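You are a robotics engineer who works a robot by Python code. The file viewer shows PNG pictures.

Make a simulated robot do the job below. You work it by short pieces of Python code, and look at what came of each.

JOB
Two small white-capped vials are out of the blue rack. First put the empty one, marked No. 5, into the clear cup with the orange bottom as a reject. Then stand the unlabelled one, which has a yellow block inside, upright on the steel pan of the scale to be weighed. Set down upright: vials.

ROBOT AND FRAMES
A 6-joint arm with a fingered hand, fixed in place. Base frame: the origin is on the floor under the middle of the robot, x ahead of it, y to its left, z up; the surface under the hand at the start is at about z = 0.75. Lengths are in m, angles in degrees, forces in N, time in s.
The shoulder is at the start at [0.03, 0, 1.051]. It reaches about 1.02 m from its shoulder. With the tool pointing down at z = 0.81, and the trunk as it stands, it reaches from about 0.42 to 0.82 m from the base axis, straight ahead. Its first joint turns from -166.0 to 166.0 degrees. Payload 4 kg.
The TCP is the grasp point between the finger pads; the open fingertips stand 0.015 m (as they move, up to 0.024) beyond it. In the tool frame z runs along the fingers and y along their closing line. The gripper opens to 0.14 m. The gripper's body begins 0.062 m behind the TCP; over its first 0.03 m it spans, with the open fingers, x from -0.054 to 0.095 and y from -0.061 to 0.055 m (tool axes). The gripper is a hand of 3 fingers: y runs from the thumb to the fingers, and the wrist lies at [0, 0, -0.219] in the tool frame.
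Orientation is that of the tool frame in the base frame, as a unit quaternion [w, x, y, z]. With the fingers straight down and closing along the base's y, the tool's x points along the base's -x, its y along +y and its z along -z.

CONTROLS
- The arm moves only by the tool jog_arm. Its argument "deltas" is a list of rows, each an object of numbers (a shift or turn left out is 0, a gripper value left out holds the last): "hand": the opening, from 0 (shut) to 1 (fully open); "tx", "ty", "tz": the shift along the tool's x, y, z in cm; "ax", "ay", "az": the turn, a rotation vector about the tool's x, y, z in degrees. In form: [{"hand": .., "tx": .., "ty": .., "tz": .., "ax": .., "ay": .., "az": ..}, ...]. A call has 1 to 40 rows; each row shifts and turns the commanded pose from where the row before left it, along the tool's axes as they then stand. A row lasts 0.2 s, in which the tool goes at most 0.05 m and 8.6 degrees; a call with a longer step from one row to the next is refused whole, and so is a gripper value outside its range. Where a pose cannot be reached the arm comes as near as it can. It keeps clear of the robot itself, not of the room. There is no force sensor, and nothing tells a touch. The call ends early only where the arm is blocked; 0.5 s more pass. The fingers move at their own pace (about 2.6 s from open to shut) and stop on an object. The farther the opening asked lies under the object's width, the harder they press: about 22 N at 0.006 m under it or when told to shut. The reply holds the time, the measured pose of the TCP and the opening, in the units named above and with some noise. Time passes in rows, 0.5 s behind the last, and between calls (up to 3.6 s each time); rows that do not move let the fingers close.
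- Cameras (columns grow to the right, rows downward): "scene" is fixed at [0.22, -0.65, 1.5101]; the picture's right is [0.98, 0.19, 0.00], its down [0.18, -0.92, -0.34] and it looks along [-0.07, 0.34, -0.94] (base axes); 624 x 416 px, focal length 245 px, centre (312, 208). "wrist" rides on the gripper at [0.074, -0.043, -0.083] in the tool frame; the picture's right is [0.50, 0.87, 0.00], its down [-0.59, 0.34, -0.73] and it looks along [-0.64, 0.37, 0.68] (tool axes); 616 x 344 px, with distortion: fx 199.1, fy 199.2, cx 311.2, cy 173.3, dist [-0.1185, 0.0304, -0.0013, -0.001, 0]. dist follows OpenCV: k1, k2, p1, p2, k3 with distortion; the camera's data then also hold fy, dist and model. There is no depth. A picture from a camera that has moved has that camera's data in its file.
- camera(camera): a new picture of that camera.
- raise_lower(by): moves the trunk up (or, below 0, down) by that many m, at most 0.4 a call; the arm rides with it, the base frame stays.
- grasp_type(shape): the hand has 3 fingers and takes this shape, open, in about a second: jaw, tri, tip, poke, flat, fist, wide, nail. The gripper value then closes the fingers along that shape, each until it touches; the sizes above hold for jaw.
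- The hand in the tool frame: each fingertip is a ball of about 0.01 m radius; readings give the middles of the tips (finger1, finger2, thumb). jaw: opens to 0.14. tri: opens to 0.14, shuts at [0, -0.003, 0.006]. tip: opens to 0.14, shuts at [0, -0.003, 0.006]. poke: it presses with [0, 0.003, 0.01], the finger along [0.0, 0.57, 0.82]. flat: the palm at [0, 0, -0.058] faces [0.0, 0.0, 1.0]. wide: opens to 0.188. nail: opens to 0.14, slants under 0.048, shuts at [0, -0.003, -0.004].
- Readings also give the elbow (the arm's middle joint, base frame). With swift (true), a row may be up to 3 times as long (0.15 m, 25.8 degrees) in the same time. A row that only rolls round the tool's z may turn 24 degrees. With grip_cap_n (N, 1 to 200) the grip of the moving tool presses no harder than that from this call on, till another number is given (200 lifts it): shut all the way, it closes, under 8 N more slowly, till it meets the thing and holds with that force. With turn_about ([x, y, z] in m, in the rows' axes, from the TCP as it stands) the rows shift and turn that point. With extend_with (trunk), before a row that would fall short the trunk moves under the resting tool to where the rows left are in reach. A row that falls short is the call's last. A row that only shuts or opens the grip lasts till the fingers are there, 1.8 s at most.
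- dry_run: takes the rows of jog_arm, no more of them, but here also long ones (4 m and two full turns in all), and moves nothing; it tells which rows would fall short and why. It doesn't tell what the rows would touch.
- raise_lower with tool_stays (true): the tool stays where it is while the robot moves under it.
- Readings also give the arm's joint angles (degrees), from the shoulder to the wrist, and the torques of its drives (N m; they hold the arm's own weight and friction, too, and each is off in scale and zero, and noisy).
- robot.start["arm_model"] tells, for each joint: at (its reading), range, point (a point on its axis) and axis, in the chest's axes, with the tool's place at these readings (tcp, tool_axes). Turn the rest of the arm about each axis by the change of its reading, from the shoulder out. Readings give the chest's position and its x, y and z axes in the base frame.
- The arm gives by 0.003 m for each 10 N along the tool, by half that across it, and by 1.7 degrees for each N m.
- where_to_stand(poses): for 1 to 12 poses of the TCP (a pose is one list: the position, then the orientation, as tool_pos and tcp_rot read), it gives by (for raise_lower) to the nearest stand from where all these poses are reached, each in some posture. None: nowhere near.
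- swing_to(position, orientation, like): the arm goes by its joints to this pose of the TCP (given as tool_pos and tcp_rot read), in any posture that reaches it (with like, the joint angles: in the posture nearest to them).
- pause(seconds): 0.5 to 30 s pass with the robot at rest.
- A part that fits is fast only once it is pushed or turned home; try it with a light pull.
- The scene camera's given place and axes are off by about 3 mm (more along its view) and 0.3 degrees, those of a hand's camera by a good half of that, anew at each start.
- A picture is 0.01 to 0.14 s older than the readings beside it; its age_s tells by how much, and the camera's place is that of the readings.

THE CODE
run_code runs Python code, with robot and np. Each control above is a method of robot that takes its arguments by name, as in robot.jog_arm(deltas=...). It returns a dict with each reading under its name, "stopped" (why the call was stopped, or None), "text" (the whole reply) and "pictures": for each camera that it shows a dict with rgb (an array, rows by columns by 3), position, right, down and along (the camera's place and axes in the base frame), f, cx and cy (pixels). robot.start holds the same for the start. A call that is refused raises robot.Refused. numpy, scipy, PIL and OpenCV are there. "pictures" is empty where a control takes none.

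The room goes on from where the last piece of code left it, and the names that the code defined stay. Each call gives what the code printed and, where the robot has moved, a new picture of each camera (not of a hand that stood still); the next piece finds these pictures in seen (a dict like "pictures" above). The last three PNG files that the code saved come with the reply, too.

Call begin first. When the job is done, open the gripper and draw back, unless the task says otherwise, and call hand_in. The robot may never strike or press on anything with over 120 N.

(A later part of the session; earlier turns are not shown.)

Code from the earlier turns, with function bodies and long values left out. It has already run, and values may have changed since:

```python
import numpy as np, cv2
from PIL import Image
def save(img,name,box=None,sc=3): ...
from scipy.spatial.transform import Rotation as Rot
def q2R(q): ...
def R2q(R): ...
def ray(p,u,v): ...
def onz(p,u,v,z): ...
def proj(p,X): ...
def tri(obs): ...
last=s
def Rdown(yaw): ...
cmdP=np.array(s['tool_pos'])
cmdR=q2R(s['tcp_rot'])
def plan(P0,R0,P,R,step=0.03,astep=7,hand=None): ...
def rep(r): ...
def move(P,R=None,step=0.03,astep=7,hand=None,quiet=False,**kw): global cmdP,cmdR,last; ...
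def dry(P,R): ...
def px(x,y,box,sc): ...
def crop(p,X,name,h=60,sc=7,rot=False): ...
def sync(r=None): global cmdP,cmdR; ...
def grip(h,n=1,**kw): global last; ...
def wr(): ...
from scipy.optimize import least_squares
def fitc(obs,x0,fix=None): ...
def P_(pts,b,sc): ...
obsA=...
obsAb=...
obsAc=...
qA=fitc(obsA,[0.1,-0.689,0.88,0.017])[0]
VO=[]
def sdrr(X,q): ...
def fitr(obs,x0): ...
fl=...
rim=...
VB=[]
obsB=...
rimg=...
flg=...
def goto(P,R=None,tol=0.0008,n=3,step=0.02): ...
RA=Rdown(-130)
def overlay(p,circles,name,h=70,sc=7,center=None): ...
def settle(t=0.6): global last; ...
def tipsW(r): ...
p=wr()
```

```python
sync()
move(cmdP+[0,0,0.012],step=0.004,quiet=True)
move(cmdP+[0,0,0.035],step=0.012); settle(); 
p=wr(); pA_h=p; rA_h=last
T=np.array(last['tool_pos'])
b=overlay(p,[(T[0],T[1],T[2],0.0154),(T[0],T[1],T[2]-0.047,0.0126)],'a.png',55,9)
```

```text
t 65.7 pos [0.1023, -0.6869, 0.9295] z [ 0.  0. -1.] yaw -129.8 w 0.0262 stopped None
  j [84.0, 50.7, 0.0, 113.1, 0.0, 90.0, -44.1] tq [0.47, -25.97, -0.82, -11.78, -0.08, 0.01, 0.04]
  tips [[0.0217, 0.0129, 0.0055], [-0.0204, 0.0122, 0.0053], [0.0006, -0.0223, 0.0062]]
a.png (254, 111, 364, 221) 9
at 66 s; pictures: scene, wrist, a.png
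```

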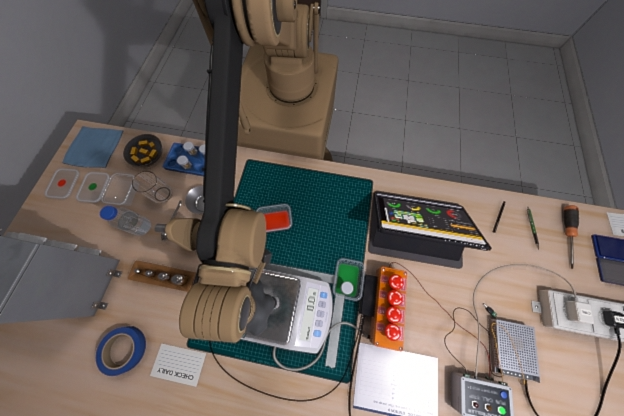

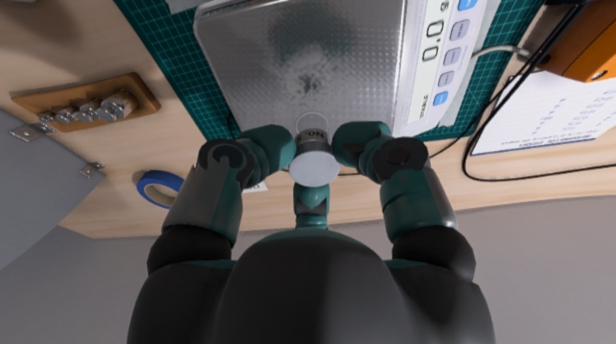

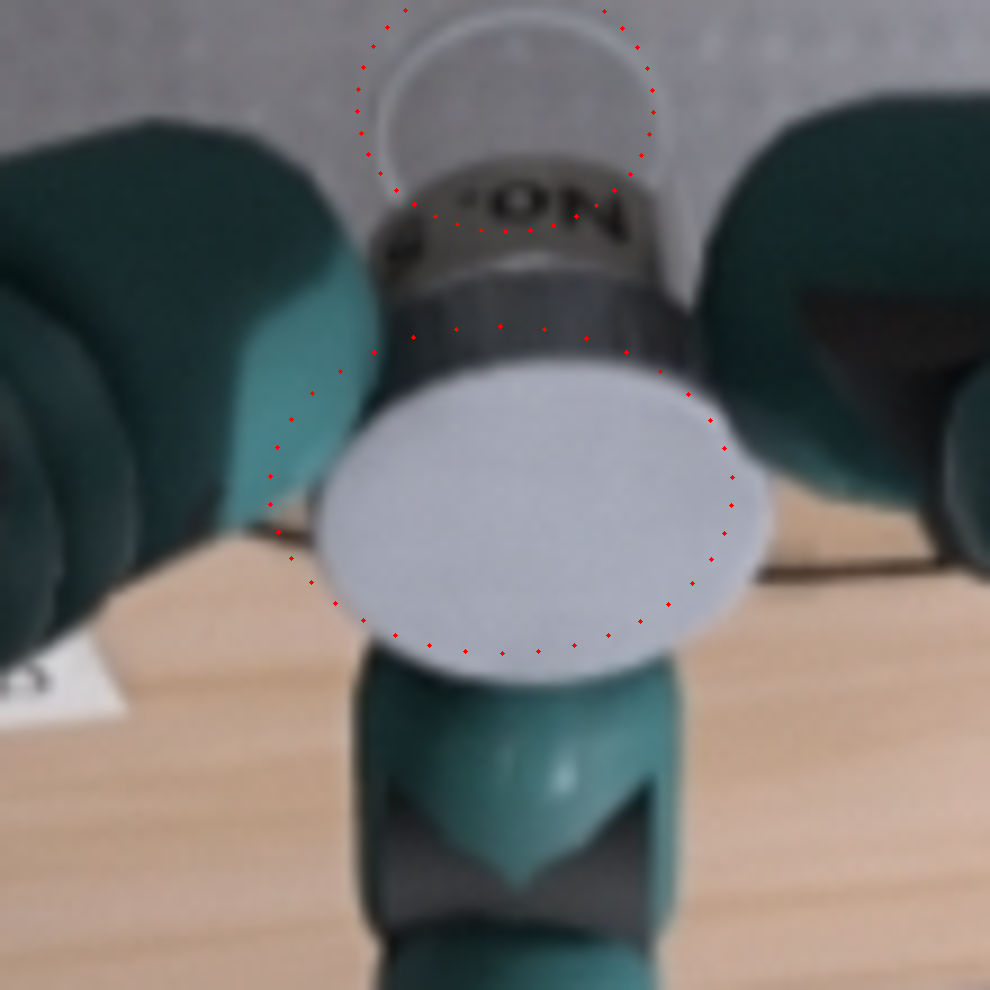

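```python
def fitvial(p,top,bot,c0,rt=0.0155,rb=0.0126,H=0.0464):
    def res(q):
        a=np.array([q[3],q[4],1.]);a/=np.linalg.norm(a);out=[]
        for pts,c,r in((top,q[:3],rt),(bot,q[:3]-H*a,rb)):
            for u,v in pts:
                o,d=ray(p,u,v);X=o+d*((c-o)@a)/(d@a);out.append(np.linalg.norm(X-c)-r)
        return np.array(out)*1000
    o=least_squares(res,[*c0,0,0]);q=o.x
    a=np.array([q[3],q[4],1.]);a/=np.linalg.norm(a)
    print('top-TCP',q[:3]-c0,'tilt deg',np.degrees(q[3:]),'bottom-TCP',q[:3]-H*a-c0,'res',o.fun.round(1));return q
fitvial(p,P_([(316,530),(550,358),(773,510),(535,686),(385,408),(715,412),(380,640),(700,628)],b,9),P_([(378,130),(520,8),(668,125),(420,45),(625,43)],b,9),T)
sync()
move([0.066,-0.443,0.93],RA,step=0.02)
move([0.066,-0.443,0.865],RA,step=0.015); settle(); rep(last)
p=wr()
T=np.array(last['tool_pos'])
b=overlay(p,[(0.066,-0.443,0.76,0.0126),(0.066,-0.443,0.76,0.001)],'a.png',90,5)
```

```text
top-TCP [ 0.0024 -0.0025  0.001 ] tilt deg [ 1.5688 -0.2916] bottom-TCP [ 0.0011 -0.0022 -0.0454] res [-0.4  0.2 -0.   0.5 -0.1 -0.1  0.  -0.5 -0.3  0.2 -0.2  0.1  0. ]
t 69.3 pos [0.0669, -0.4402, 0.9294] z [-0.    -0.009 -1.   ] yaw -130.2 w 0.0253 stopped None
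  j [85.2, 18.1, 0.0, 137.4, 0.0, 89.6, -45.1] tq [0.34, -14.12, -0.73, -9.25, -0.16, 0.12, 0.08]
  tips [[0.0209, 0.0118, 0.0061], [-0.0215, 0.0123, 0.0046], [0.0006, -0.0223, 0.0062]]
t 70.7 pos [0.0645, -0.4432, 0.8644] z [ 0.001 -0.006 -1.   ] yaw -130.1 w 0.0251 stopped None
  j [85.5, 27.9, 0.0, 149.2, 0.1, 89.6, -45.3] tq [0.78, -16.41, -0.76, -7.71, -0.12, 0.12, 0.01]
  tips [[0.0224, 0.0116, 0.0064], [-0.0204, 0.0124, 0.0046], [0.0006, -0.0223, 0.0062]]
t 71.3 pos [0.0645, -0.4431, 0.8647] z [ 0.001 -0.006 -1.   ] yaw -130.2 w 0.0251 stopped None
  j [85.5, 27.8, 0.0, 149.1, 0.0, 89.7, -45.3] tq [0.57, -15.98, -0.77, -7.45, -0.1, 0.04, 0.03]
  tips [[0.0224, 0.0116, 0.0064], [-0.0204, 0.0124, 0.0046], [0.0006, -0.0223, 0.0062]]
a.png (221, 1, 401, 181) 5
at 71 s; pictures: scene, wrist, a.png
```

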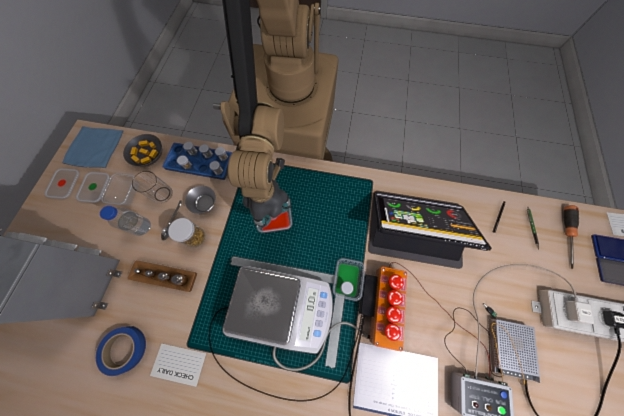

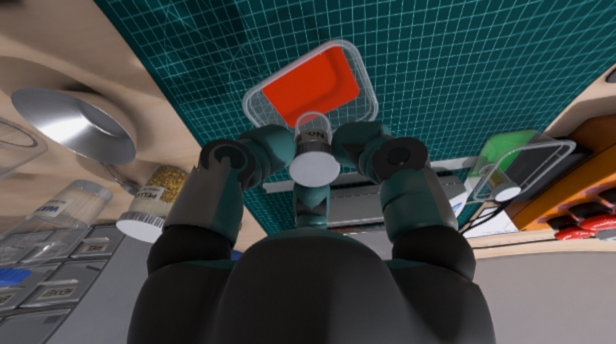

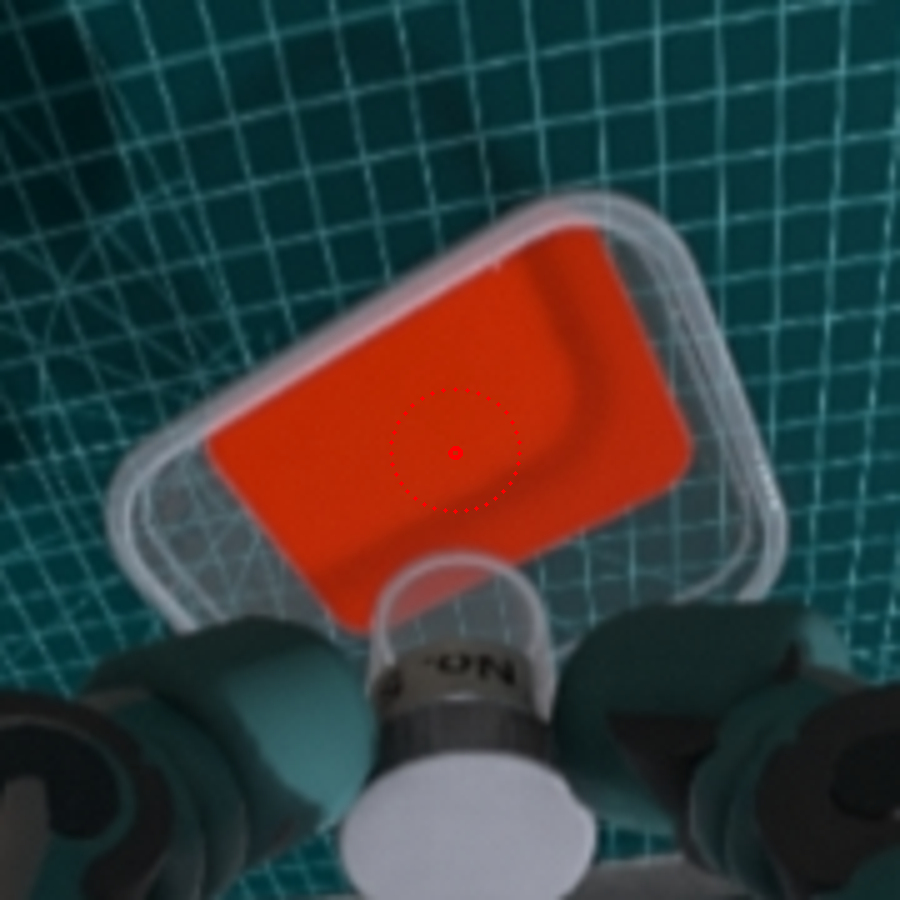

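```python
sync()
move([0.066,-0.443,0.83],RA,step=0.012); settle(); sync()
move([0.066,-0.443,0.812],cmdR,step=0.005); settle(); rep(last)
p=wr()
def rrpts(q,n=8):
    out=[]
    for k,(sx,sy) in enumerate([(1,1),(-1,1),(-1,-1),(1,-1)]):
        for t in np.linspace(k*np.pi/2,(k+1)*np.pi/2,n):
            l=np.array([sx*(q[4]-q[6])+q[6]*np.cos(t),sy*(q[5]-q[6])+q[6]*np.sin(t)])
            c,s_=np.cos(q[3]),np.sin(q[3]);out.append((q[0]+c*l[0]-s_*l[1],q[1]+s_*l[0]+c*l[1],q[2],0.0))
    return out
qO=fitr(rim,[0.06,-0.445,0.79,0.4,0.05,0.035,0.012])[0];qOf=fitr(fl,[0.06,-0.445,0.757,0.4,0.04,0.028,0.006])[0]
b=overlay(p,rrpts(qO)+rrpts(qOf),'a.png',110,4,center=[0.066,-0.443,0.79])
```

```text
t 72.3 pos [0.0684, -0.4423, 0.8308] z [ 0.     0.004 -1.   ] yaw -130.2 w 0.0251 stopped None
  j [85.1, 33.5, 0.0, 154.7, 0.0, 90.1, -44.9] tq [0.53, -17.42, -0.8, -6.78, -0.08, 0.12, 0.0]
  tips [[0.0224, 0.0116, 0.0064], [-0.0204, 0.0124, 0.0046], [0.0006, -0.0223, 0.0062]]
t 74.0 pos [0.0653, -0.4429, 0.8099] z [ 0.     0.004 -1.   ] yaw -130.2 w 0.0251 stopped None
  j [85.4, 36.8, 0.0, 157.9, 0.0, 90.1, -45.2] tq [0.63, -17.5, -0.8, -6.2, -0.06, 0.09, -0.01]
  tips [[0.0224, 0.0116, 0.0064], [-0.0204, 0.0124, 0.0046], [0.0006, -0.0223, 0.0062]]
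t 74.6 pos [0.0653, -0.4429, 0.8102] z [ 0.     0.004 -1.   ] yaw -130.2 w 0.0251 stopped None
  j [85.4, 36.7, 0.0, 157.9, 0.0, 90.1, -45.2] tq [0.52, -17.09, -0.82, -5.92, -0.1, 0.04, 0.03]
  tips [[0.0224, 0.0116, 0.0064], [-0.0204, 0.0124, 0.0046], [0.0006, -0.0223, 0.0062]]
a.png (199, 36, 419, 256) 4
at 75 s; pictures: scene, wrist, a.png
```

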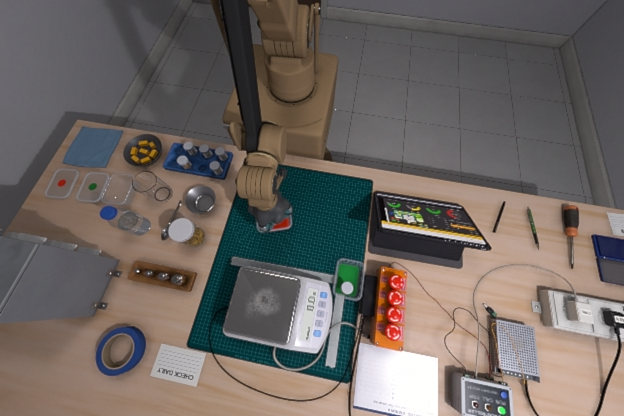

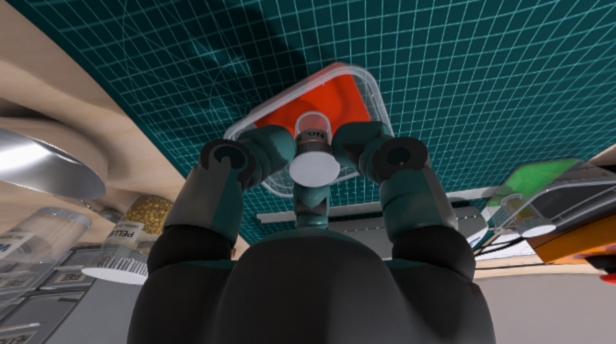

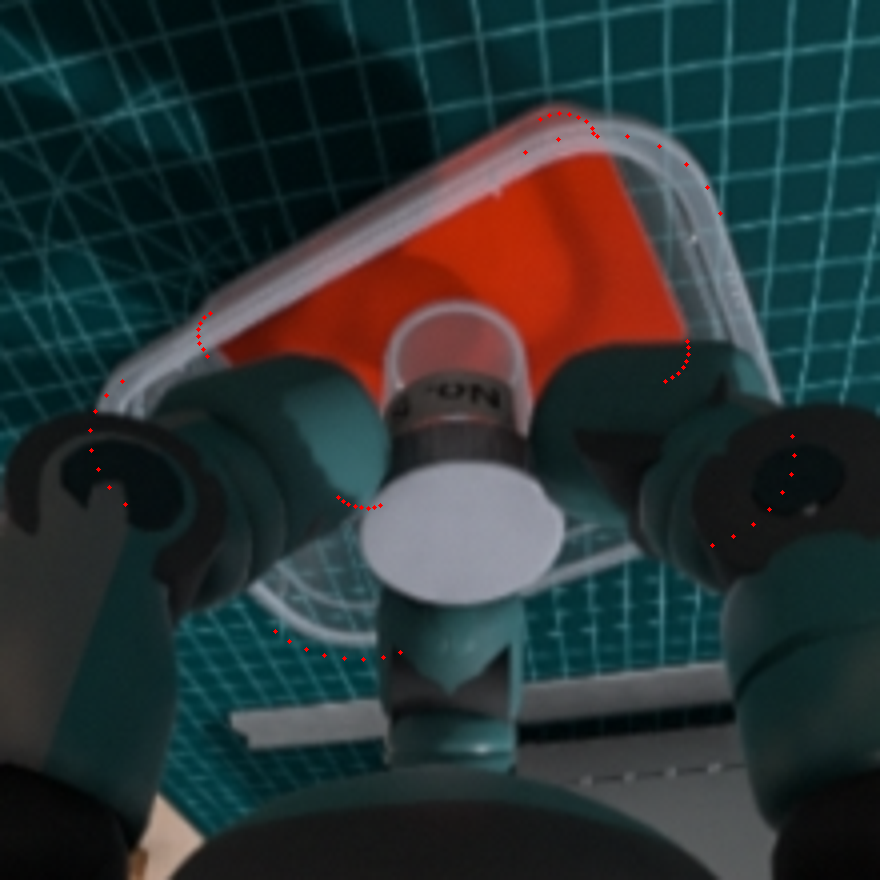

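```python
def capblob(p,seed=(314,169)):
    g=cv2.GaussianBlur(p['rgb'].astype(np.float32),(3,3),0.6)
    ref=g[seed[1]-3:seed[1]+4,seed[0]-3:seed[0]+4].reshape(-1,3).mean(0)
    m=(np.abs(g-ref).max(2)<25).astype(np.uint8)
    m[:seed[1]-30]=0;m[seed[1]+30:]=0;m[:,:seed[0]-35]=0;m[:,seed[0]+35:]=0
    m=cv2.morphologyEx(m,cv2.MORPH_OPEN,np.ones((5,5),np.uint8))
    n,lab=cv2.connectedComponents(m);ys,xs=np.nonzero(lab==lab[seed[1],seed[0]])
    return round(xs.mean(),2),round(ys.mean(),2),len(xs)
print(capblob(p)); ims=[p]
sync()
for i in range(3):
    move(cmdP+[0,0,-0.0015],quiet=True); settle(0.5); p=wr(); ims.append(p)
    print(last['tool_pos'],last['grip_width'],last['joint torques'],capblob(p),last['fingertips'])
def strip(ims,box,sc,name):
    Image.fromarray(np.hstack([np.array(Image.fromarray(q['rgb']).crop(box).resize(((box[2]-box[0])*sc,(box[3]-box[1])*sc),Image.BICUBIC)) for q in ims])).save(name)
strip(ims,(270,50,360,210),4,'a.png')
```

```text
(np.float64(314.52), np.float64(168.99), 1312)
[0.0653, -0.443, 0.8098] 0.0251 [0.47, -17.4, -0.86, -5.98, -0.1, 0.06, 0.03] (np.float64(315.22), np.float64(169.29), 1293) [[0.0219, 0.0128, 0.0053], [-0.0218, 0.0121, 0.0044], [-0.0004, -0.0213, 0.0061]]
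[0.0647, -0.4411, 0.8081] 0.0259 [0.59, -17.39, -0.71, -5.87, -0.09, 0.06, 0.02] (np.float64(314.82), np.float64(169.29), 1275) [[0.0213, 0.0121, 0.0064], [-0.0221, 0.0127, 0.0053], [-0.0005, -0.0221, 0.0046]]
[0.0648, -0.443, 0.8079] 0.026 [0.62, -17.43, -0.72, -5.96, -0.09, 0.07, 0.03] (np.float64(314.12), np.float64(169.18), 1288) [[0.0213, 0.0121, 0.0064], [-0.0218, 0.0131, 0.0055], [-0.0005, -0.0221, 0.0046]]
at 78 s; pictures: scene, wrist, a.png
```

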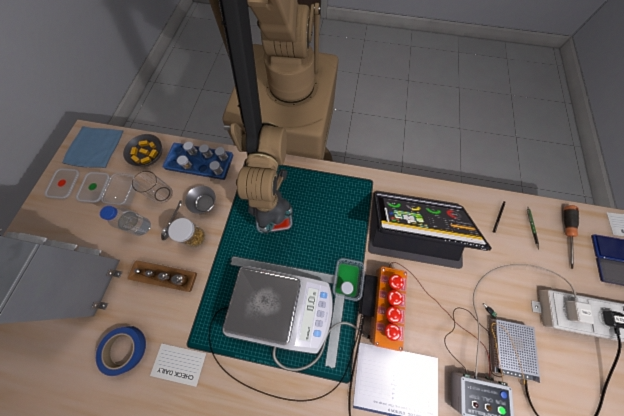

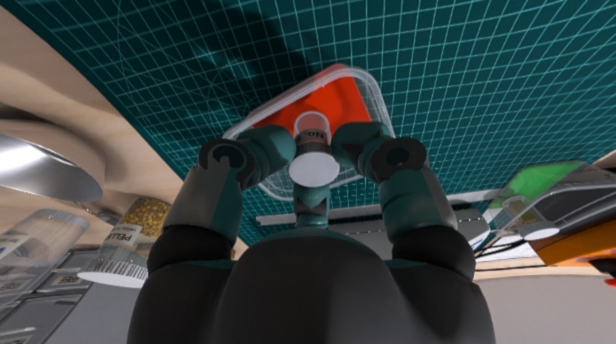

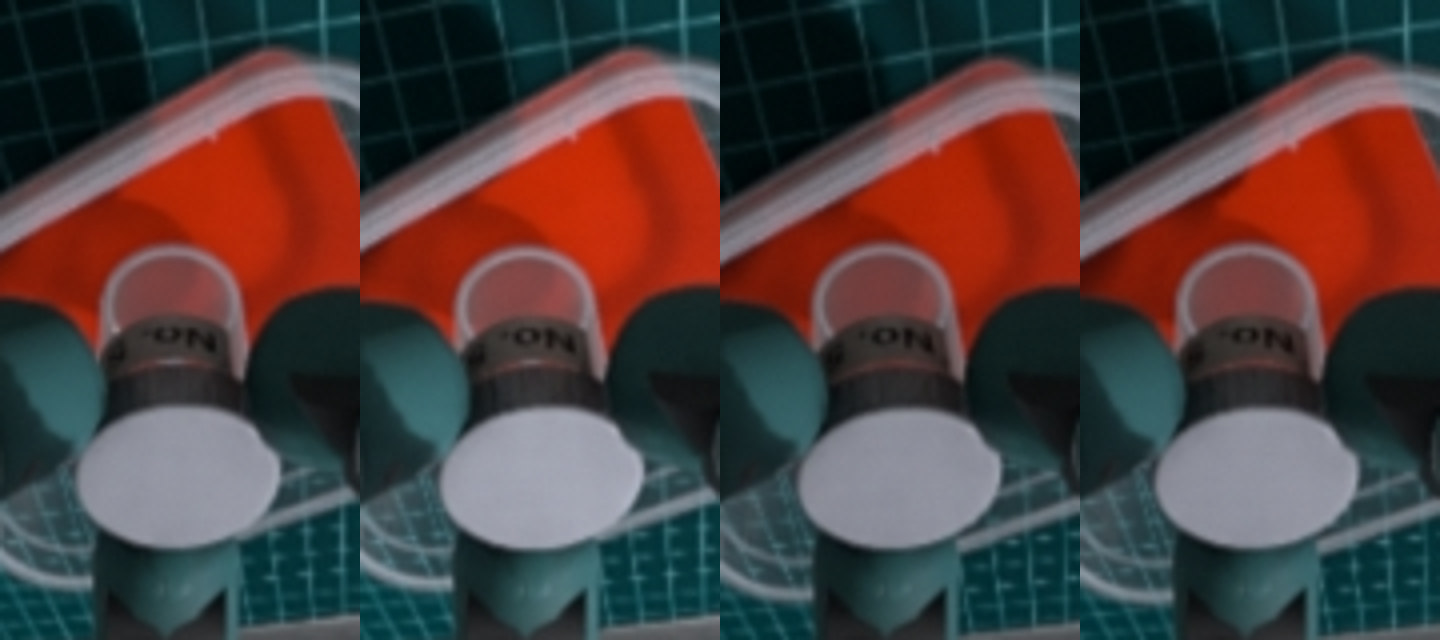

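```python
def rectify(p,z,x0,x1,y0,y1,res=0.0005):
    xs=np.arange(x0,x1,res);ys=np.arange(y1,y0,-res)
    X,Y=np.meshgrid(xs,ys);uv=proj(p,np.stack([X.ravel(),Y.ravel(),np.full(X.size,z)],1)).astype(np.float32).reshape(*X.shape,2)
    return cv2.remap(p['rgb'],uv[...,0],uv[...,1],cv2.INTER_CUBIC),xs,ys
def gridfit(p,z,box):
    im,xs,ys=rectify(p,z,*box);f=im.astype(np.float32)
    m=((f[...,0]<0.62*f[...,1])&(np.abs(f[...,1]-f[...,2])<18)&(f[...,1]>12)).astype(np.float32)
    m=cv2.erode(cv2.morphologyEx(m,cv2.MORPH_CLOSE,np.ones((5,5))),np.ones((7,7)))
    g=np.log(f[...,1]+5);g=np.clip(g-cv2.medianBlur(g,5)*0-cv2.GaussianBlur(g,(0,0),6),-.3,.3)*m
    X,Y=np.meshgrid(xs,ys);out=[]
    for ax in(0,1):
        best=(0,)
        for a in np.radians(np.arange(-2,2.01,0.25)):
            U=(X*np.cos(a)+Y*np.sin(a)) if ax==0 else (Y*np.cos(a)-X*np.sin(a))
            idx=np.round((U-U.min())/0.0002).astype(int);h=np.bincount(idx.ravel(),g.ravel());u=np.arange(len(h))*0.0002
            P=np.arange(0.009,0.011,0.00001);sc_=np.abs(np.exp(2j*np.pi*u[None]/P[:,None])@h)
            if sc_.max()>best[0]: best=(sc_.max(),P[sc_.argmax()],np.degrees(a))
        out.append(best)
    cz=p['position'][2]
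    return [(round(o[1]*1000,2),round(o[2],2),round(cz-(cz-z)*0.01/o[1],4)) for o in out],im
for q in VO+[ims[0],ims[-1]]:
    o,im=gridfit(q,0.755,(-0.02,0.2,-0.53,-0.34));print(q['position'],o)
Image.fromarray(im).resize((im.shape[1]*2,im.shape[0]*2)).save('a.png')
save(ims[-1]['rgb'],'b.png',(190,40,440,250),5)
```

```text
[ 0.1367 -0.404   0.96  ] [(np.float64(9.88), np.float64(0.0), np.float64(0.7525)), (np.float64(9.88), np.float64(0.0), np.float64(0.7525))]
[ 0.0641 -0.3627  0.9622] [(np.float64(9.87), np.float64(0.0), np.float64(0.7523)), (np.float64(9.88), np.float64(0.0), np.float64(0.7525))]
[-0.0193 -0.4331  0.9606] [(np.float64(9.8), np.float64(0.0), np.float64(0.7508)), (np.float64(9.81), np.float64(0.0), np.float64(0.751))]
[ 0.0822 -0.358   0.8953] [(np.float64(9.78), np.float64(0.0), np.float64(0.7518)), (np.float64(9.77), np.float64(0.0), np.float64(0.7517))]
[ 0.0822 -0.358   0.891 ] [(np.float64(9.75), np.float64(0.0), np.float64(0.7515)), (np.float64(9.73), np.float64(0.0), np.float64(0.7512))]
at 78 s; pictures: a.png, b.png
```

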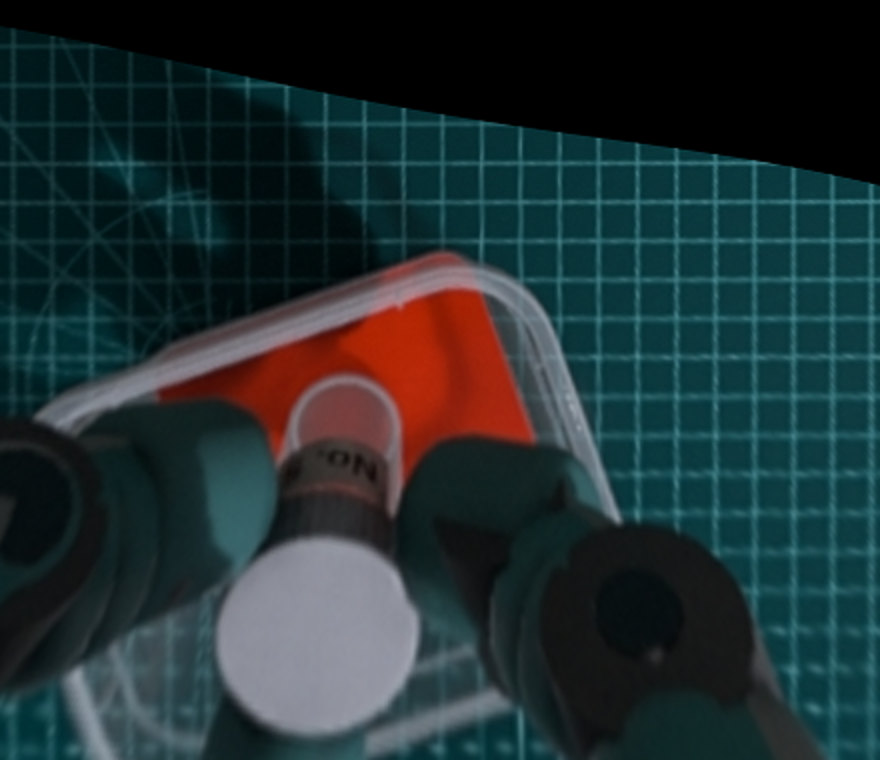

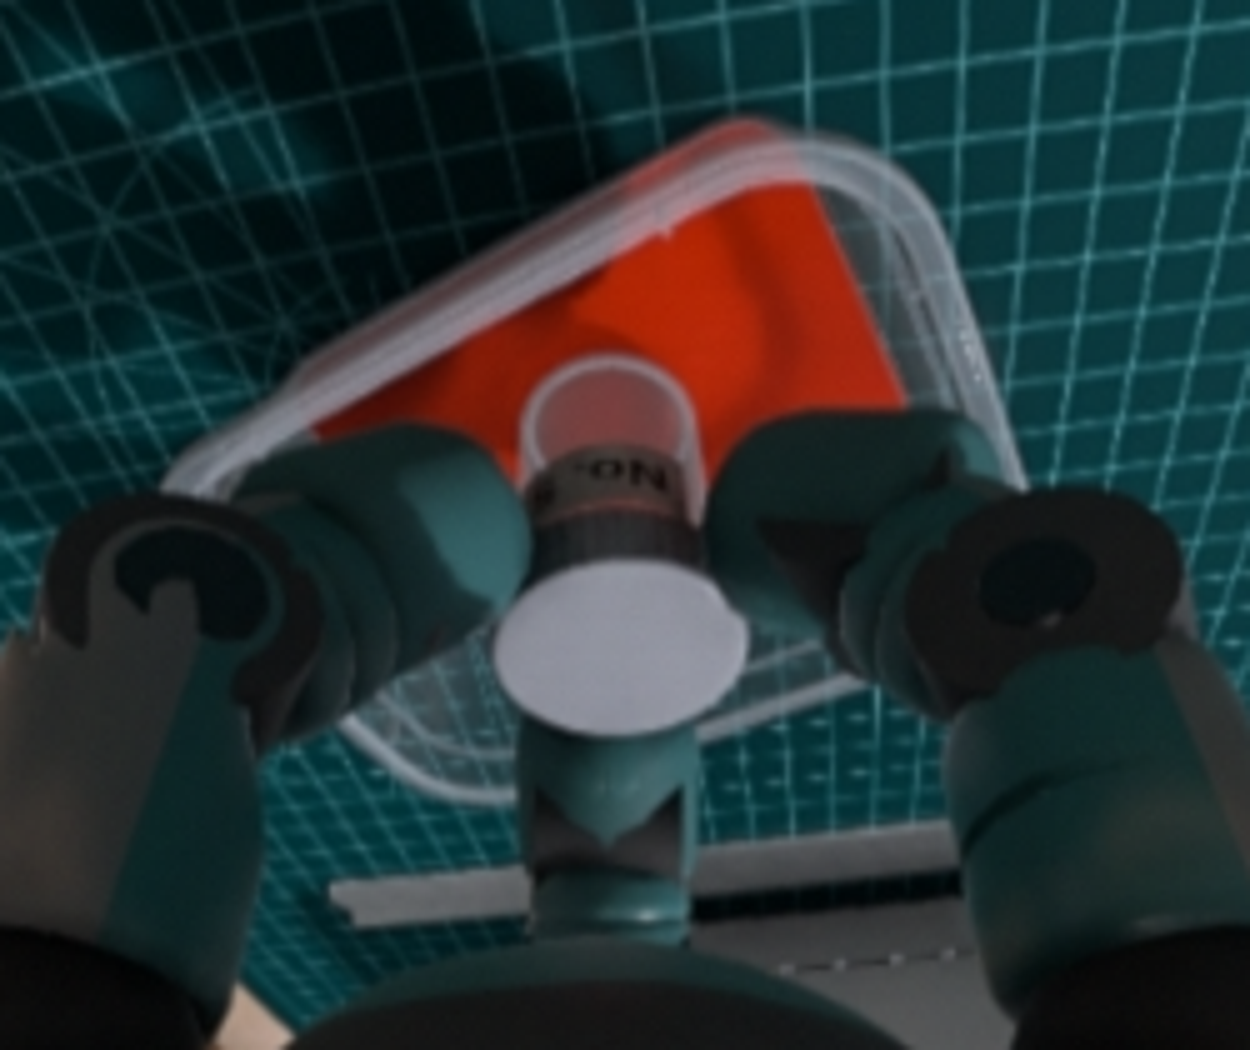

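```python
from scipy.optimize import minimize
ZM=0.752
def rays_all(p):
    K=np.array([[p['f'],0,p['cx']],[0,p['fy'],p['cy']],[0,0,1.]])
    U,V=np.meshgrid(np.arange(616.),np.arange(344.))
    xy=cv2.undistortPointsIter(np.stack([U.ravel(),V.ravel()],1)[:,None],K,np.array(p['dist']),None,None,(3,50,1e-9))[:,0]
    return np.c_[xy,np.ones(len(xy))]
RAYS=rays_all(VO[0])
def withpose(p,d):
    q=dict(p);R=Rot.from_rotvec(np.radians(d[3:6])).as_matrix()
    for k in('right','down','along'): q[k]=R@np.array(p[k])
    q['position']=np.array(p['position'])+d[:3]/1000;return q
def gridpts(p,maxd=0.33):
    f=p['rgb'].astype(np.float32);fb=cv2.GaussianBlur(f,(0,0),1.5)
    m=((fb[...,0]<0.55*fb[...,1])&(np.abs(fb[...,1]-fb[...,2])<14)&(fb[...,1]>10)).astype(np.uint8)
    m[75:,120:290]=0;m[75:,335:500]=0;m[100:,280:345]=0
    m=cv2.erode(m,np.ones((5,5),np.uint8))
    g=np.log(f[...,1]+8);g=np.clip(g-cv2.GaussianBlur(g,(0,0),2.5),-.25,.25)
    D=RAYS@np.stack([p['right'],p['down'],p['along']]);t=(ZM-p['position'][2])/D[:,2]
    ok=(m.ravel()>0)&(t>0)&(t*np.linalg.norm(D,axis=1)<maxd)
    return RAYS[ok],g.ravel()[ok]-g.ravel()[ok].mean()
def phases(p,r,g):
    D=r@np.stack([p['right'],p['down'],p['along']]);X=p['position']+D*((ZM-p['position'][2])/D[:,2])[:,None]
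    return [np.array([(g*np.exp(2j*np.pi*k*X[:,a]/0.01)).mean() for k in(1,2)]) for a in(0,1)]
def refine(p):
    r,g=gridpts(p)
    def cost(e,K=1):
        ph=phases(withpose(p,np.r_[0,0,e]),r,g);return -sum(np.abs(a[:K]).sum() for a in ph)*100
    best=min((minimize(cost,[z0,0,0,0],method='Nelder-Mead',options=dict(initial_simplex=np.array([z0,0,0,0])+np.r_[np.zeros((1,4)),np.diag([1,.3,.3,.3])],xatol=.005,fatol=1e-5)) for z0 in(-2,0,2)),key=lambda o:o.fun)
    q=withpose(p,np.r_[0,0,best.x]);ph=phases(q,r,g)
    return best.x,np.array([np.angle(a[0])/2/np.pi*10 for a in ph]),best.fun,len(g)
RF={}
for n,q in [('O0',VO[0]),('O1',VO[1]),('O2',VO[2]),('i0',ims[0]),('i3',ims[-1]),('B0',VB[0]),('B1',VB[1]),('B2',VB[2]),('B3',VB[3])]:
    RF[n]=refine(q);print(n,RF[n])
```

```text
O0 (array([-0.2353,  0.1076, -0.0178,  0.002 ]), array([-1.0399, -0.4536]), np.float64(-7.071934877787831), 25065)
O1 (array([-0.1702, -0.1574,  0.0202, -0.1192]), array([ 0.9682, -3.8795]), np.float64(-7.158382339498723), 27764)
O2 (array([ 1.5684,  0.0053,  0.0655, -0.0594]), array([ 3.9573, -0.5989]), np.float64(-7.0466171525271015), 29657)
i0 (array([ 0.2922, -0.0177,  0.0381, -0.0626]), array([ 0.8397, -1.5039]), np.float64(-5.087970453400283), 49801)
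i3 (array([ 0.5725, -0.0133, -0.0355, -0.066 ]), array([ 0.7193, -1.1639]), np.float64(-4.980747922286026), 51242)
B0 (array([-0.909 ,  0.1637, -0.364 ,  0.0773]), array([-4.9516, -2.0637]), np.float64(-9.649350473640151), 9416)
B1 (array([-2.6179, -0.0159, -1.0397, -0.1641]), array([-3.8497, -2.4063]), np.float64(-7.206304843028409), 8401)
B2 (array([ 1.8573,  0.0257, -0.1053,  0.0649]), array([ 0.6214, -2.9143]), np.float64(-7.615503654998751), 15804)
B3 (array([ 0.0949, -0.1797, -0.0797, -0.081 ]), array([ 0.1214, -1.415 ]), np.float64(-8.37863381009881), 12025)
at 78 s; pictures: none, as the robot has not moved
```

```python
PH=np.array([1.3,-0.5])
def wrapmm(a): return (a+5)%10-5
pics={'O0':VO[0],'O1':VO[1],'O2':VO[2],'i0':ims[0],'i3':ims[-1],'B0':VB[0],'B1':VB[1],'B2':VB[2],'B3':VB[3]}
def hdir(p):
    a=np.array(p['along'][:2]);return a/np.linalg.norm(a)
def solveph(keys):
    def res(q):
        out=[]
        for k in keys:
            h=hdir(pics[k]);l=np.array([-h[1],h[0]]);out+=list(wrapmm(RF[k][1]-q[:2]-q[2]*h-q[3]*l))
        return out
    o=least_squares(res,[1.3,-0.5,2.5,0]);return o.x,np.round(o.fun,1)
o1=solveph(['O0','O1','O2']);print(o1);o2=solveph(['B0','B2','B3']);print(o2);print(solveph(['O0','O1','O2','i0','i3','B0','B2','B3']))
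def fixp(k,ph): 
    e,a,_,_=RF[k];return withpose(pics[k],np.r_[-wrapmm(a-ph),e])
Oc=[fixp(k,o1[0][:2]) for k in('O0','O1','O2')]
qOf=fitr([(c,pts) for c,(_,pts) in zip(Oc,fl)],[0.06,-0.445,0.757,0.4,0.04,0.028,0.006]);print(qOf)
qO=fitr([(c,pts) for c,(_,pts) in zip(Oc,rim)],[0.06,-0.445,0.79,0.4,0.05,0.035,0.012]);print(qO)
Bc=[fixp(k,o2[0][:2]) for k in('B0','B1','B2','B3')]
print('capB',fitc([(c,pts) for c,(_,pts) in zip(Bc,obsB)],[0.31,-0.6,0.81,0.015]))
print('rimG',fitr([(c,pts) for c,(_,pts) in zip(Bc[1:],rimg)],[0.315,-0.58,0.79,1.57,0.05,0.038,0.016]))
print('flG',fitr([(c,pts) for c,(_,pts) in zip(Bc[1:],flg)],[0.315,-0.58,0.76,1.57,0.042,0.03,0.007]))
```

```text
(array([ 1.459 ,  0.0342,  2.9643, -0.4955]), array([ 0.3,  0.6,  0. , -1. , -0.3,  0.4]))
(array([ 2.4159, -0.2684,  2.7958, -0.7224]), array([ 0.6,  0.2, -1.1,  0.1,  0.5, -0.4]))
(array([ 1.9652,  0.1211,  2.6787, -0.6786]), array([-0.3,  0.2, -0.3, -1.3, -0.5,  0.4,  0. ,  0.9, -0.1,  1.2,  1.1,
       -0.3, -0.7, -0.4,  0.8, -0.8]))
(array([ 0.0665, -0.4431,  0.753 ,  0.3474,  0.0437,  0.0305,  0.0073]), np.float64(19.905398815100497), array([-0.5, -0.7,  0.3,  0.3, -0.3, -0.3, -0.3,  0.8, -0.6, -0.3,  0.2,
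       -0. , -0. ,  0.1, -0.1, -0. , -0.3,  0.1,  0.5, -0.4,  0.5,  1.1,
       -0. , -0.3]))
(array([ 0.0666, -0.4429,  0.7914,  0.3355,  0.0541,  0.041 ,  0.0195]), np.float64(19.22441277703206), array([-0.5, -0.7,  0.4, -0.5, -1. ,  0.3,  0.6,  0.1, -0.8, -0.1,  0.6,
        0.9,  0.4,  0.7, -0.4, -0.5, -0.1,  0.6, -0.1, -0. , -0.7,  0.4,
        1.4,  0.1,  0.2,  0.1,  0.9, -0.1, -0.1,  0.3,  0.4, -0.8, -0.6,
       -0. , -0.2, -0.9]))
capB (array([ 0.3153, -0.6042,  0.802 ,  0.016 ]), array([-0.6,  0.1,  0. ,  0.3, -0.2,  1. , -0. , -0.3, -0.6, -0.1,  0.3,
       -0. , -0.6, -0.2,  0.2,  0.8]))
rimG (array([ 0.3184, -0.5785,  0.7907,  1.5693,  0.0541,  0.0416,  0.0201]), np.float64(89.91628478091539), array([ 1.3, -0.5,  0.1, -0.5, -0.7, -0.5,  0.2, -0.9, -0.4,  0.7, -0.4,
       -0.5,  0.2, -0. ,  0.3,  1.2, -0.1, -0.3, -1.1, -1.3,  0.1,  0.2,
        1.9,  0.6,  0.2, -0.3,  1.1,  0.4,  0.1,  1.3, -0.2, -0. , -0.6,
       -1. , -1. ,  0.3]))
flG (array([ 0.319 , -0.5784,  0.7558,  1.5722,  0.0426,  0.0297,  0.0074]), np.float64(90.0776054500604), array([ 0.5,  0.4,  0.2, -0.2, -0.8, -0.4,  0.1,  0.5,  0. , -0.2,  0.4,
       -0.6,  0.8, -0.2, -0.6,  0.4, -0.7,  0.2,  0.2]))
at 78 s; pictures: none, as the robot has not moved
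```

```python
def cal(p):
    h=hdir(p);l=np.array([-h[1],h[0]]);return withpose(p,np.r_[-2.8*h+0.6*l,0.4,0,0,0])
qA2=fitc([(cal(p_),pts) for p_,pts in obsA],[0.1,-0.689,0.88,0.017]);print(qA2)
qAb2=fitc([(cal(p_),pts) for p_,pts in obsAb],[0.1,-0.689,0.83,0.014]);print(qAb2)
print(fitc([(cal(p_),pts) for p_,pts in obsAc],[0.1,-0.689,0.87,0.017],{0:qA2[0][0],1:qA2[0][1],3:qA2[0][3]}))
print(fitc([(cal(p_),pts) for p_,pts in obsB],[0.31,-0.6,0.81,0.015]))
bb=(254,111)
fitvial(cal(pA_h),P_([(316,530),(550,358),(773,510),(535,686),(385,408),(715,412),(380,640),(700,628)],bb,9),P_([(378,130),(520,8),(668,125),(420,45),(625,43)],bb,9),np.array(rA_h['tool_pos']),rt=qA2[0][3],rb=qAb2[0][3],H=qA2[0][2]-qAb2[0][2])
pc=cal(ims[-1])
b=overlay(pc,rrpts(qO[0])+rrpts(qOf[0])+[(*t,0.01) for t in tipsW(last)],'a.png',110,5,center=[0.066,-0.443,0.79])
```

```text
(array([ 0.1046, -0.6866,  0.8805,  0.0158]), array([-0.4,  0.2,  0.6, -0.3,  0.7, -0.2, -0.8,  1. ,  0. , -0.4, -0.2,
       -0.1,  0.1,  0.5, -0.5, -0.3]))
(array([ 0.1043, -0.6868,  0.8331,  0.013 ]), array([-0.7,  0.8,  0.4,  0.5, -1.3, -1. ,  0.1,  0. ,  0.4,  0.4,  0.3,
        0.2]))
(array([ 0.1046, -0.6866,  0.8711,  0.0158]), array([ 0.3, -0.7, -0.1,  0.4]))
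(array([ 0.3148, -0.6046,  0.8011,  0.0161]), array([-0.1, -0.6, -0.4,  1. , -0.1,  0.5,  0. ,  0.2,  0.4,  0.6, -0.8,
       -0.9, -0.5,  0.2,  0.1,  0.4]))
top-TCP [ 0.0032 -0.0016 -0.0004] tilt deg [ 1.6067 -0.0751] bottom-TCP [ 0.0019 -0.0015 -0.0477] res [-0.3  0.2  0.   0.5 -0.  -0.1  0.  -0.5 -0.4  0.2 -0.2  0.1  0. ]
a.png (199, 43, 419, 263) 5
at 78 s; pictures: a.png
```

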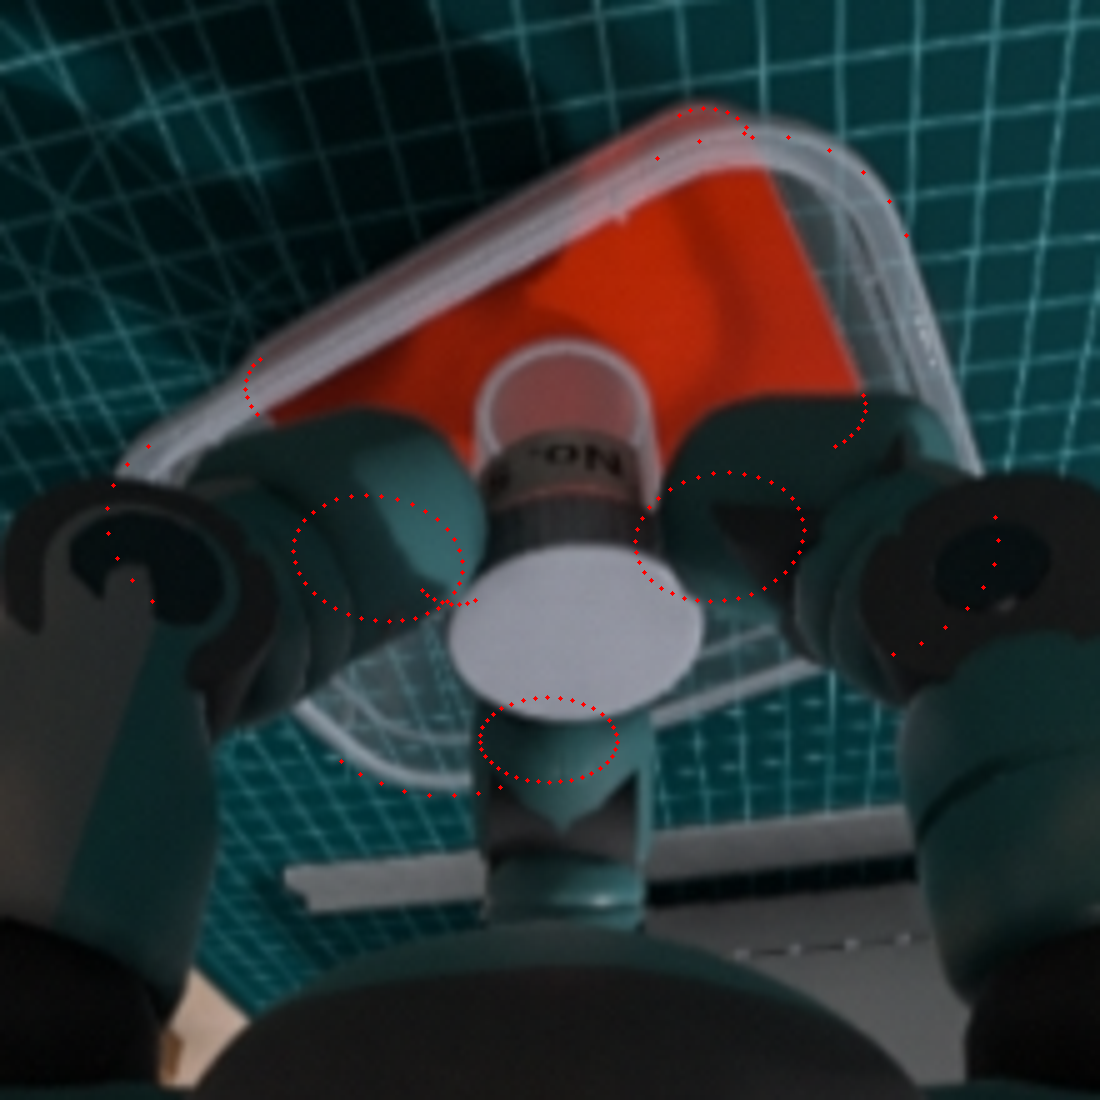

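```python
ims2=[ims[-1]]
for i in range(2):
    move(cmdP+[0,0,-0.002],quiet=True); settle(0.5); p=wr(); ims2.append(p)
    print(cmdP,last['tool_pos'],last['grip_width'],last['joint torques'],capblob(p),last['fingertips']); print(refine(p)[:2])
strip(ims2,(250,50,400,210),3,'a.png')
```

```text
[ 0.0653 -0.4429  0.8037] [0.0655, -0.4428, 0.8056] 0.0257 [0.76, -17.58, -0.78, -5.8, -0.1, 0.06, 0.02] (np.float64(314.09), np.float64(169.3), 1304) [[0.0213, 0.0121, 0.0064], [-0.0221, 0.0129, 0.0049], [-0.0002, -0.0213, 0.0065]]
(array([ 0.1049,  0.0522,  0.1104, -0.0124]), array([ 1.1952, -1.8354]))
[ 0.0653 -0.4429  0.8017] [0.065, -0.444, 0.8029] 0.0259 [0.59, -17.42, -0.85, -5.69, -0.1, 0.06, 0.03] (np.float64(314.32), np.float64(169.39), 1354) [[0.0213, 0.0121, 0.0064], [-0.0222, 0.0131, 0.0046], [-0.0002, -0.0213, 0.0065]]
(array([-0.0566,  0.049 , -0.0131, -0.078 ]), array([ 0.9094, -1.5245]))
at 81 s; pictures: scene, wrist, a.png
```

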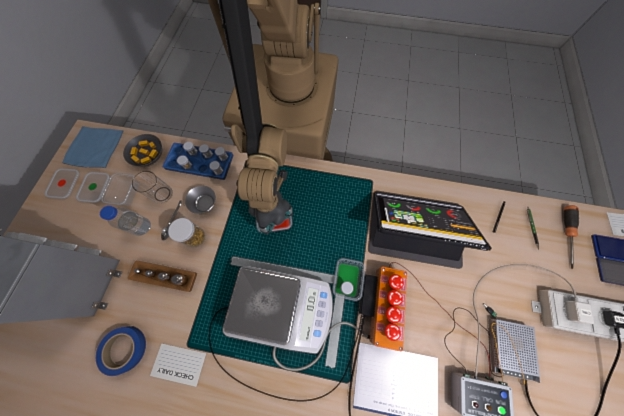

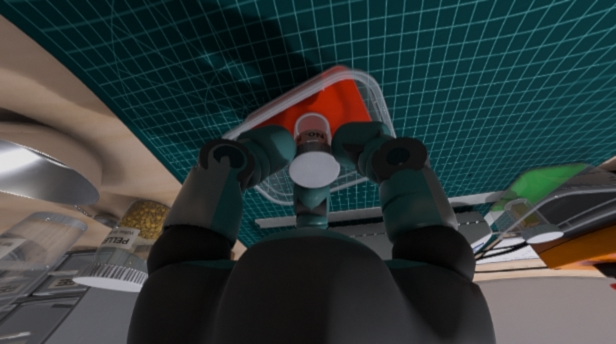

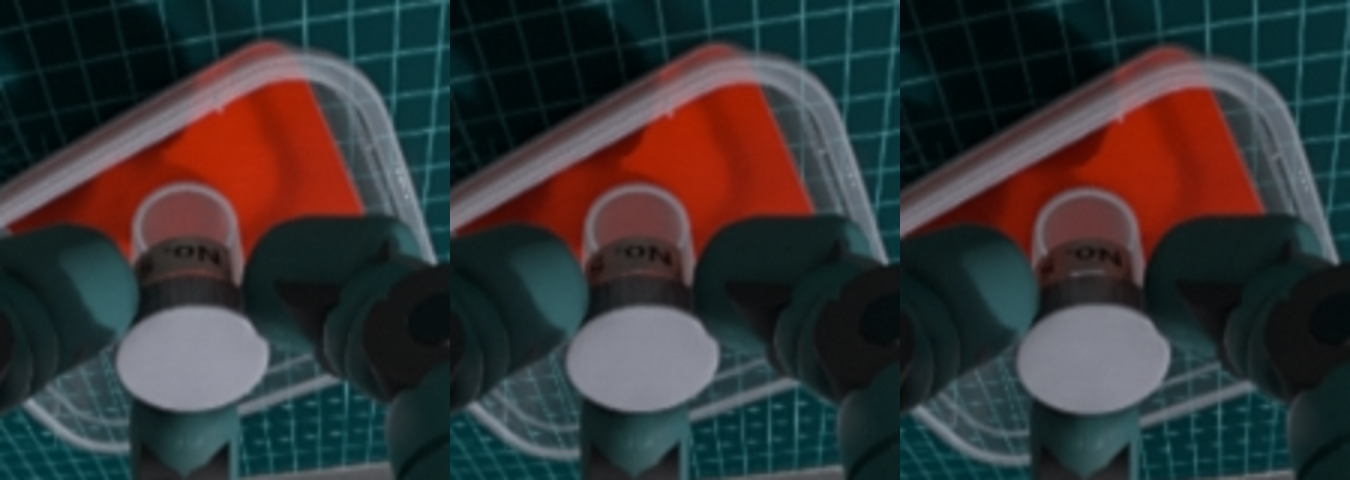

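```python
move(cmdP+[0,0,-0.001],quiet=True); settle(0.5); p=wr(); ims3=[ims2[-1],p]
print(cmdP,last['tool_pos'],last['grip_width'],last['joint torques'],capblob(p),last['fingertips'])
grip(0.26,3); settle(0.7); rep(last); p=wr(); ims3.append(p); print(capblob(p))
strip(ims3,(250,50,400,210),3,'a.png')
```

```text
[ 0.0653 -0.4429  0.8007] [0.065, -0.4442, 0.8026] 0.0257 [0.48, -17.36, -0.71, -5.76, -0.05, 0.01, 0.03] (np.float64(314.26), np.float64(169.6), 1324) [[0.0213, 0.0121, 0.0064], [-0.0224, 0.0133, 0.0051], [-0.0002, -0.0213, 0.0065]]
t 83.7 pos [0.065, -0.4442, 0.8025] z [ 0.     0.004 -1.   ] yaw -130.2 w 0.0361 stopped None
  j [85.4, 38.3, 0.0, 159.2, 0.0, 90.1, -45.2] tq [0.5, -17.4, -0.83, -5.68, -0.08, 0.04, 0.02]
  tips [[0.0255, 0.0156, 0.0064], [-0.0257, 0.0155, 0.0053], [-0.0002, -0.0287, 0.0055]]
t 84.4 pos [0.065, -0.4442, 0.8025] z [ 0.     0.004 -1.   ] yaw -130.2 w 0.0361 stopped None
  j [85.4, 38.3, 0.0, 159.2, 0.0, 90.1, -45.2] tq [0.65, -17.56, -0.82, -5.76, -0.09, 0.01, 0.04]
  tips [[0.0255, 0.0156, 0.0064], [-0.0257, 0.0155, 0.0053], [-0.0002, -0.0287, 0.0055]]
(np.float64(313.52), np.float64(171.05), 1299)
at 84 s; pictures: scene, wrist, a.png
```

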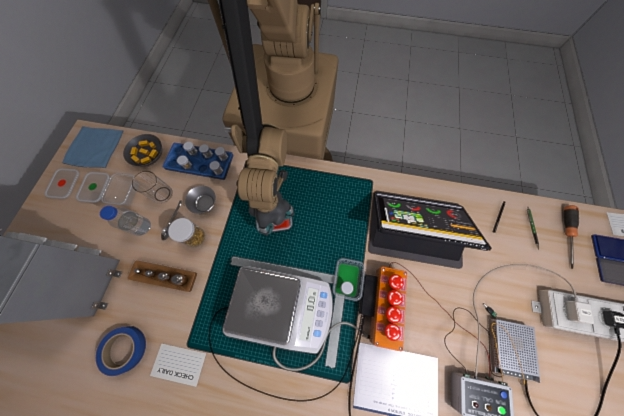

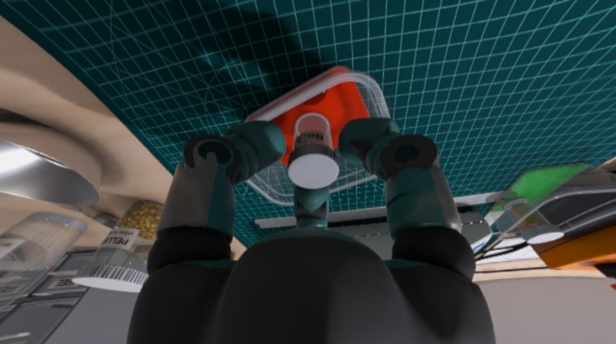

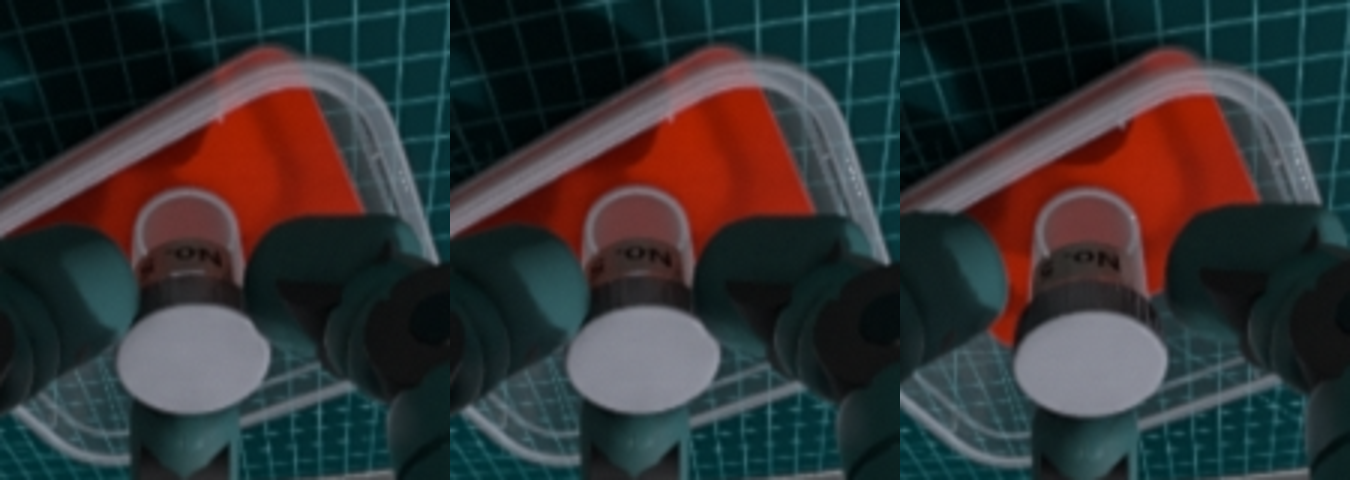

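```python
move(cmdP+[0,0,0.006],step=0.002,hand=0.30,quiet=True)
move(cmdP+[0,0,0.018],step=0.004,hand=0.36,quiet=True)
move(cmdP+[0,0,0.05],step=0.015); settle()
p=wr(); pc=cal(p)
b=overlay(pc,rrpts(qO[0])+rrpts(qOf[0]),'a.png',80,6,center=[0.066,-0.443,0.78])
```

```text
t 88.5 pos [0.0658, -0.4423, 0.877] z [ 0.     0.004 -1.   ] yaw -130.2 w 0.0487 stopped None
  j [85.3, 26.2, 0.0, 146.8, 0.0, 90.2, -45.1] tq [0.56, -15.31, -0.8, -7.47, -0.1, -0.02, 0.04]
  tips [[0.0313, 0.0185, 0.006], [-0.0303, 0.018, 0.0064], [0.0008, -0.0351, 0.0061]]
a.png (228, 18, 388, 178) 6
at 89 s; pictures: scene, wrist, a.png
```

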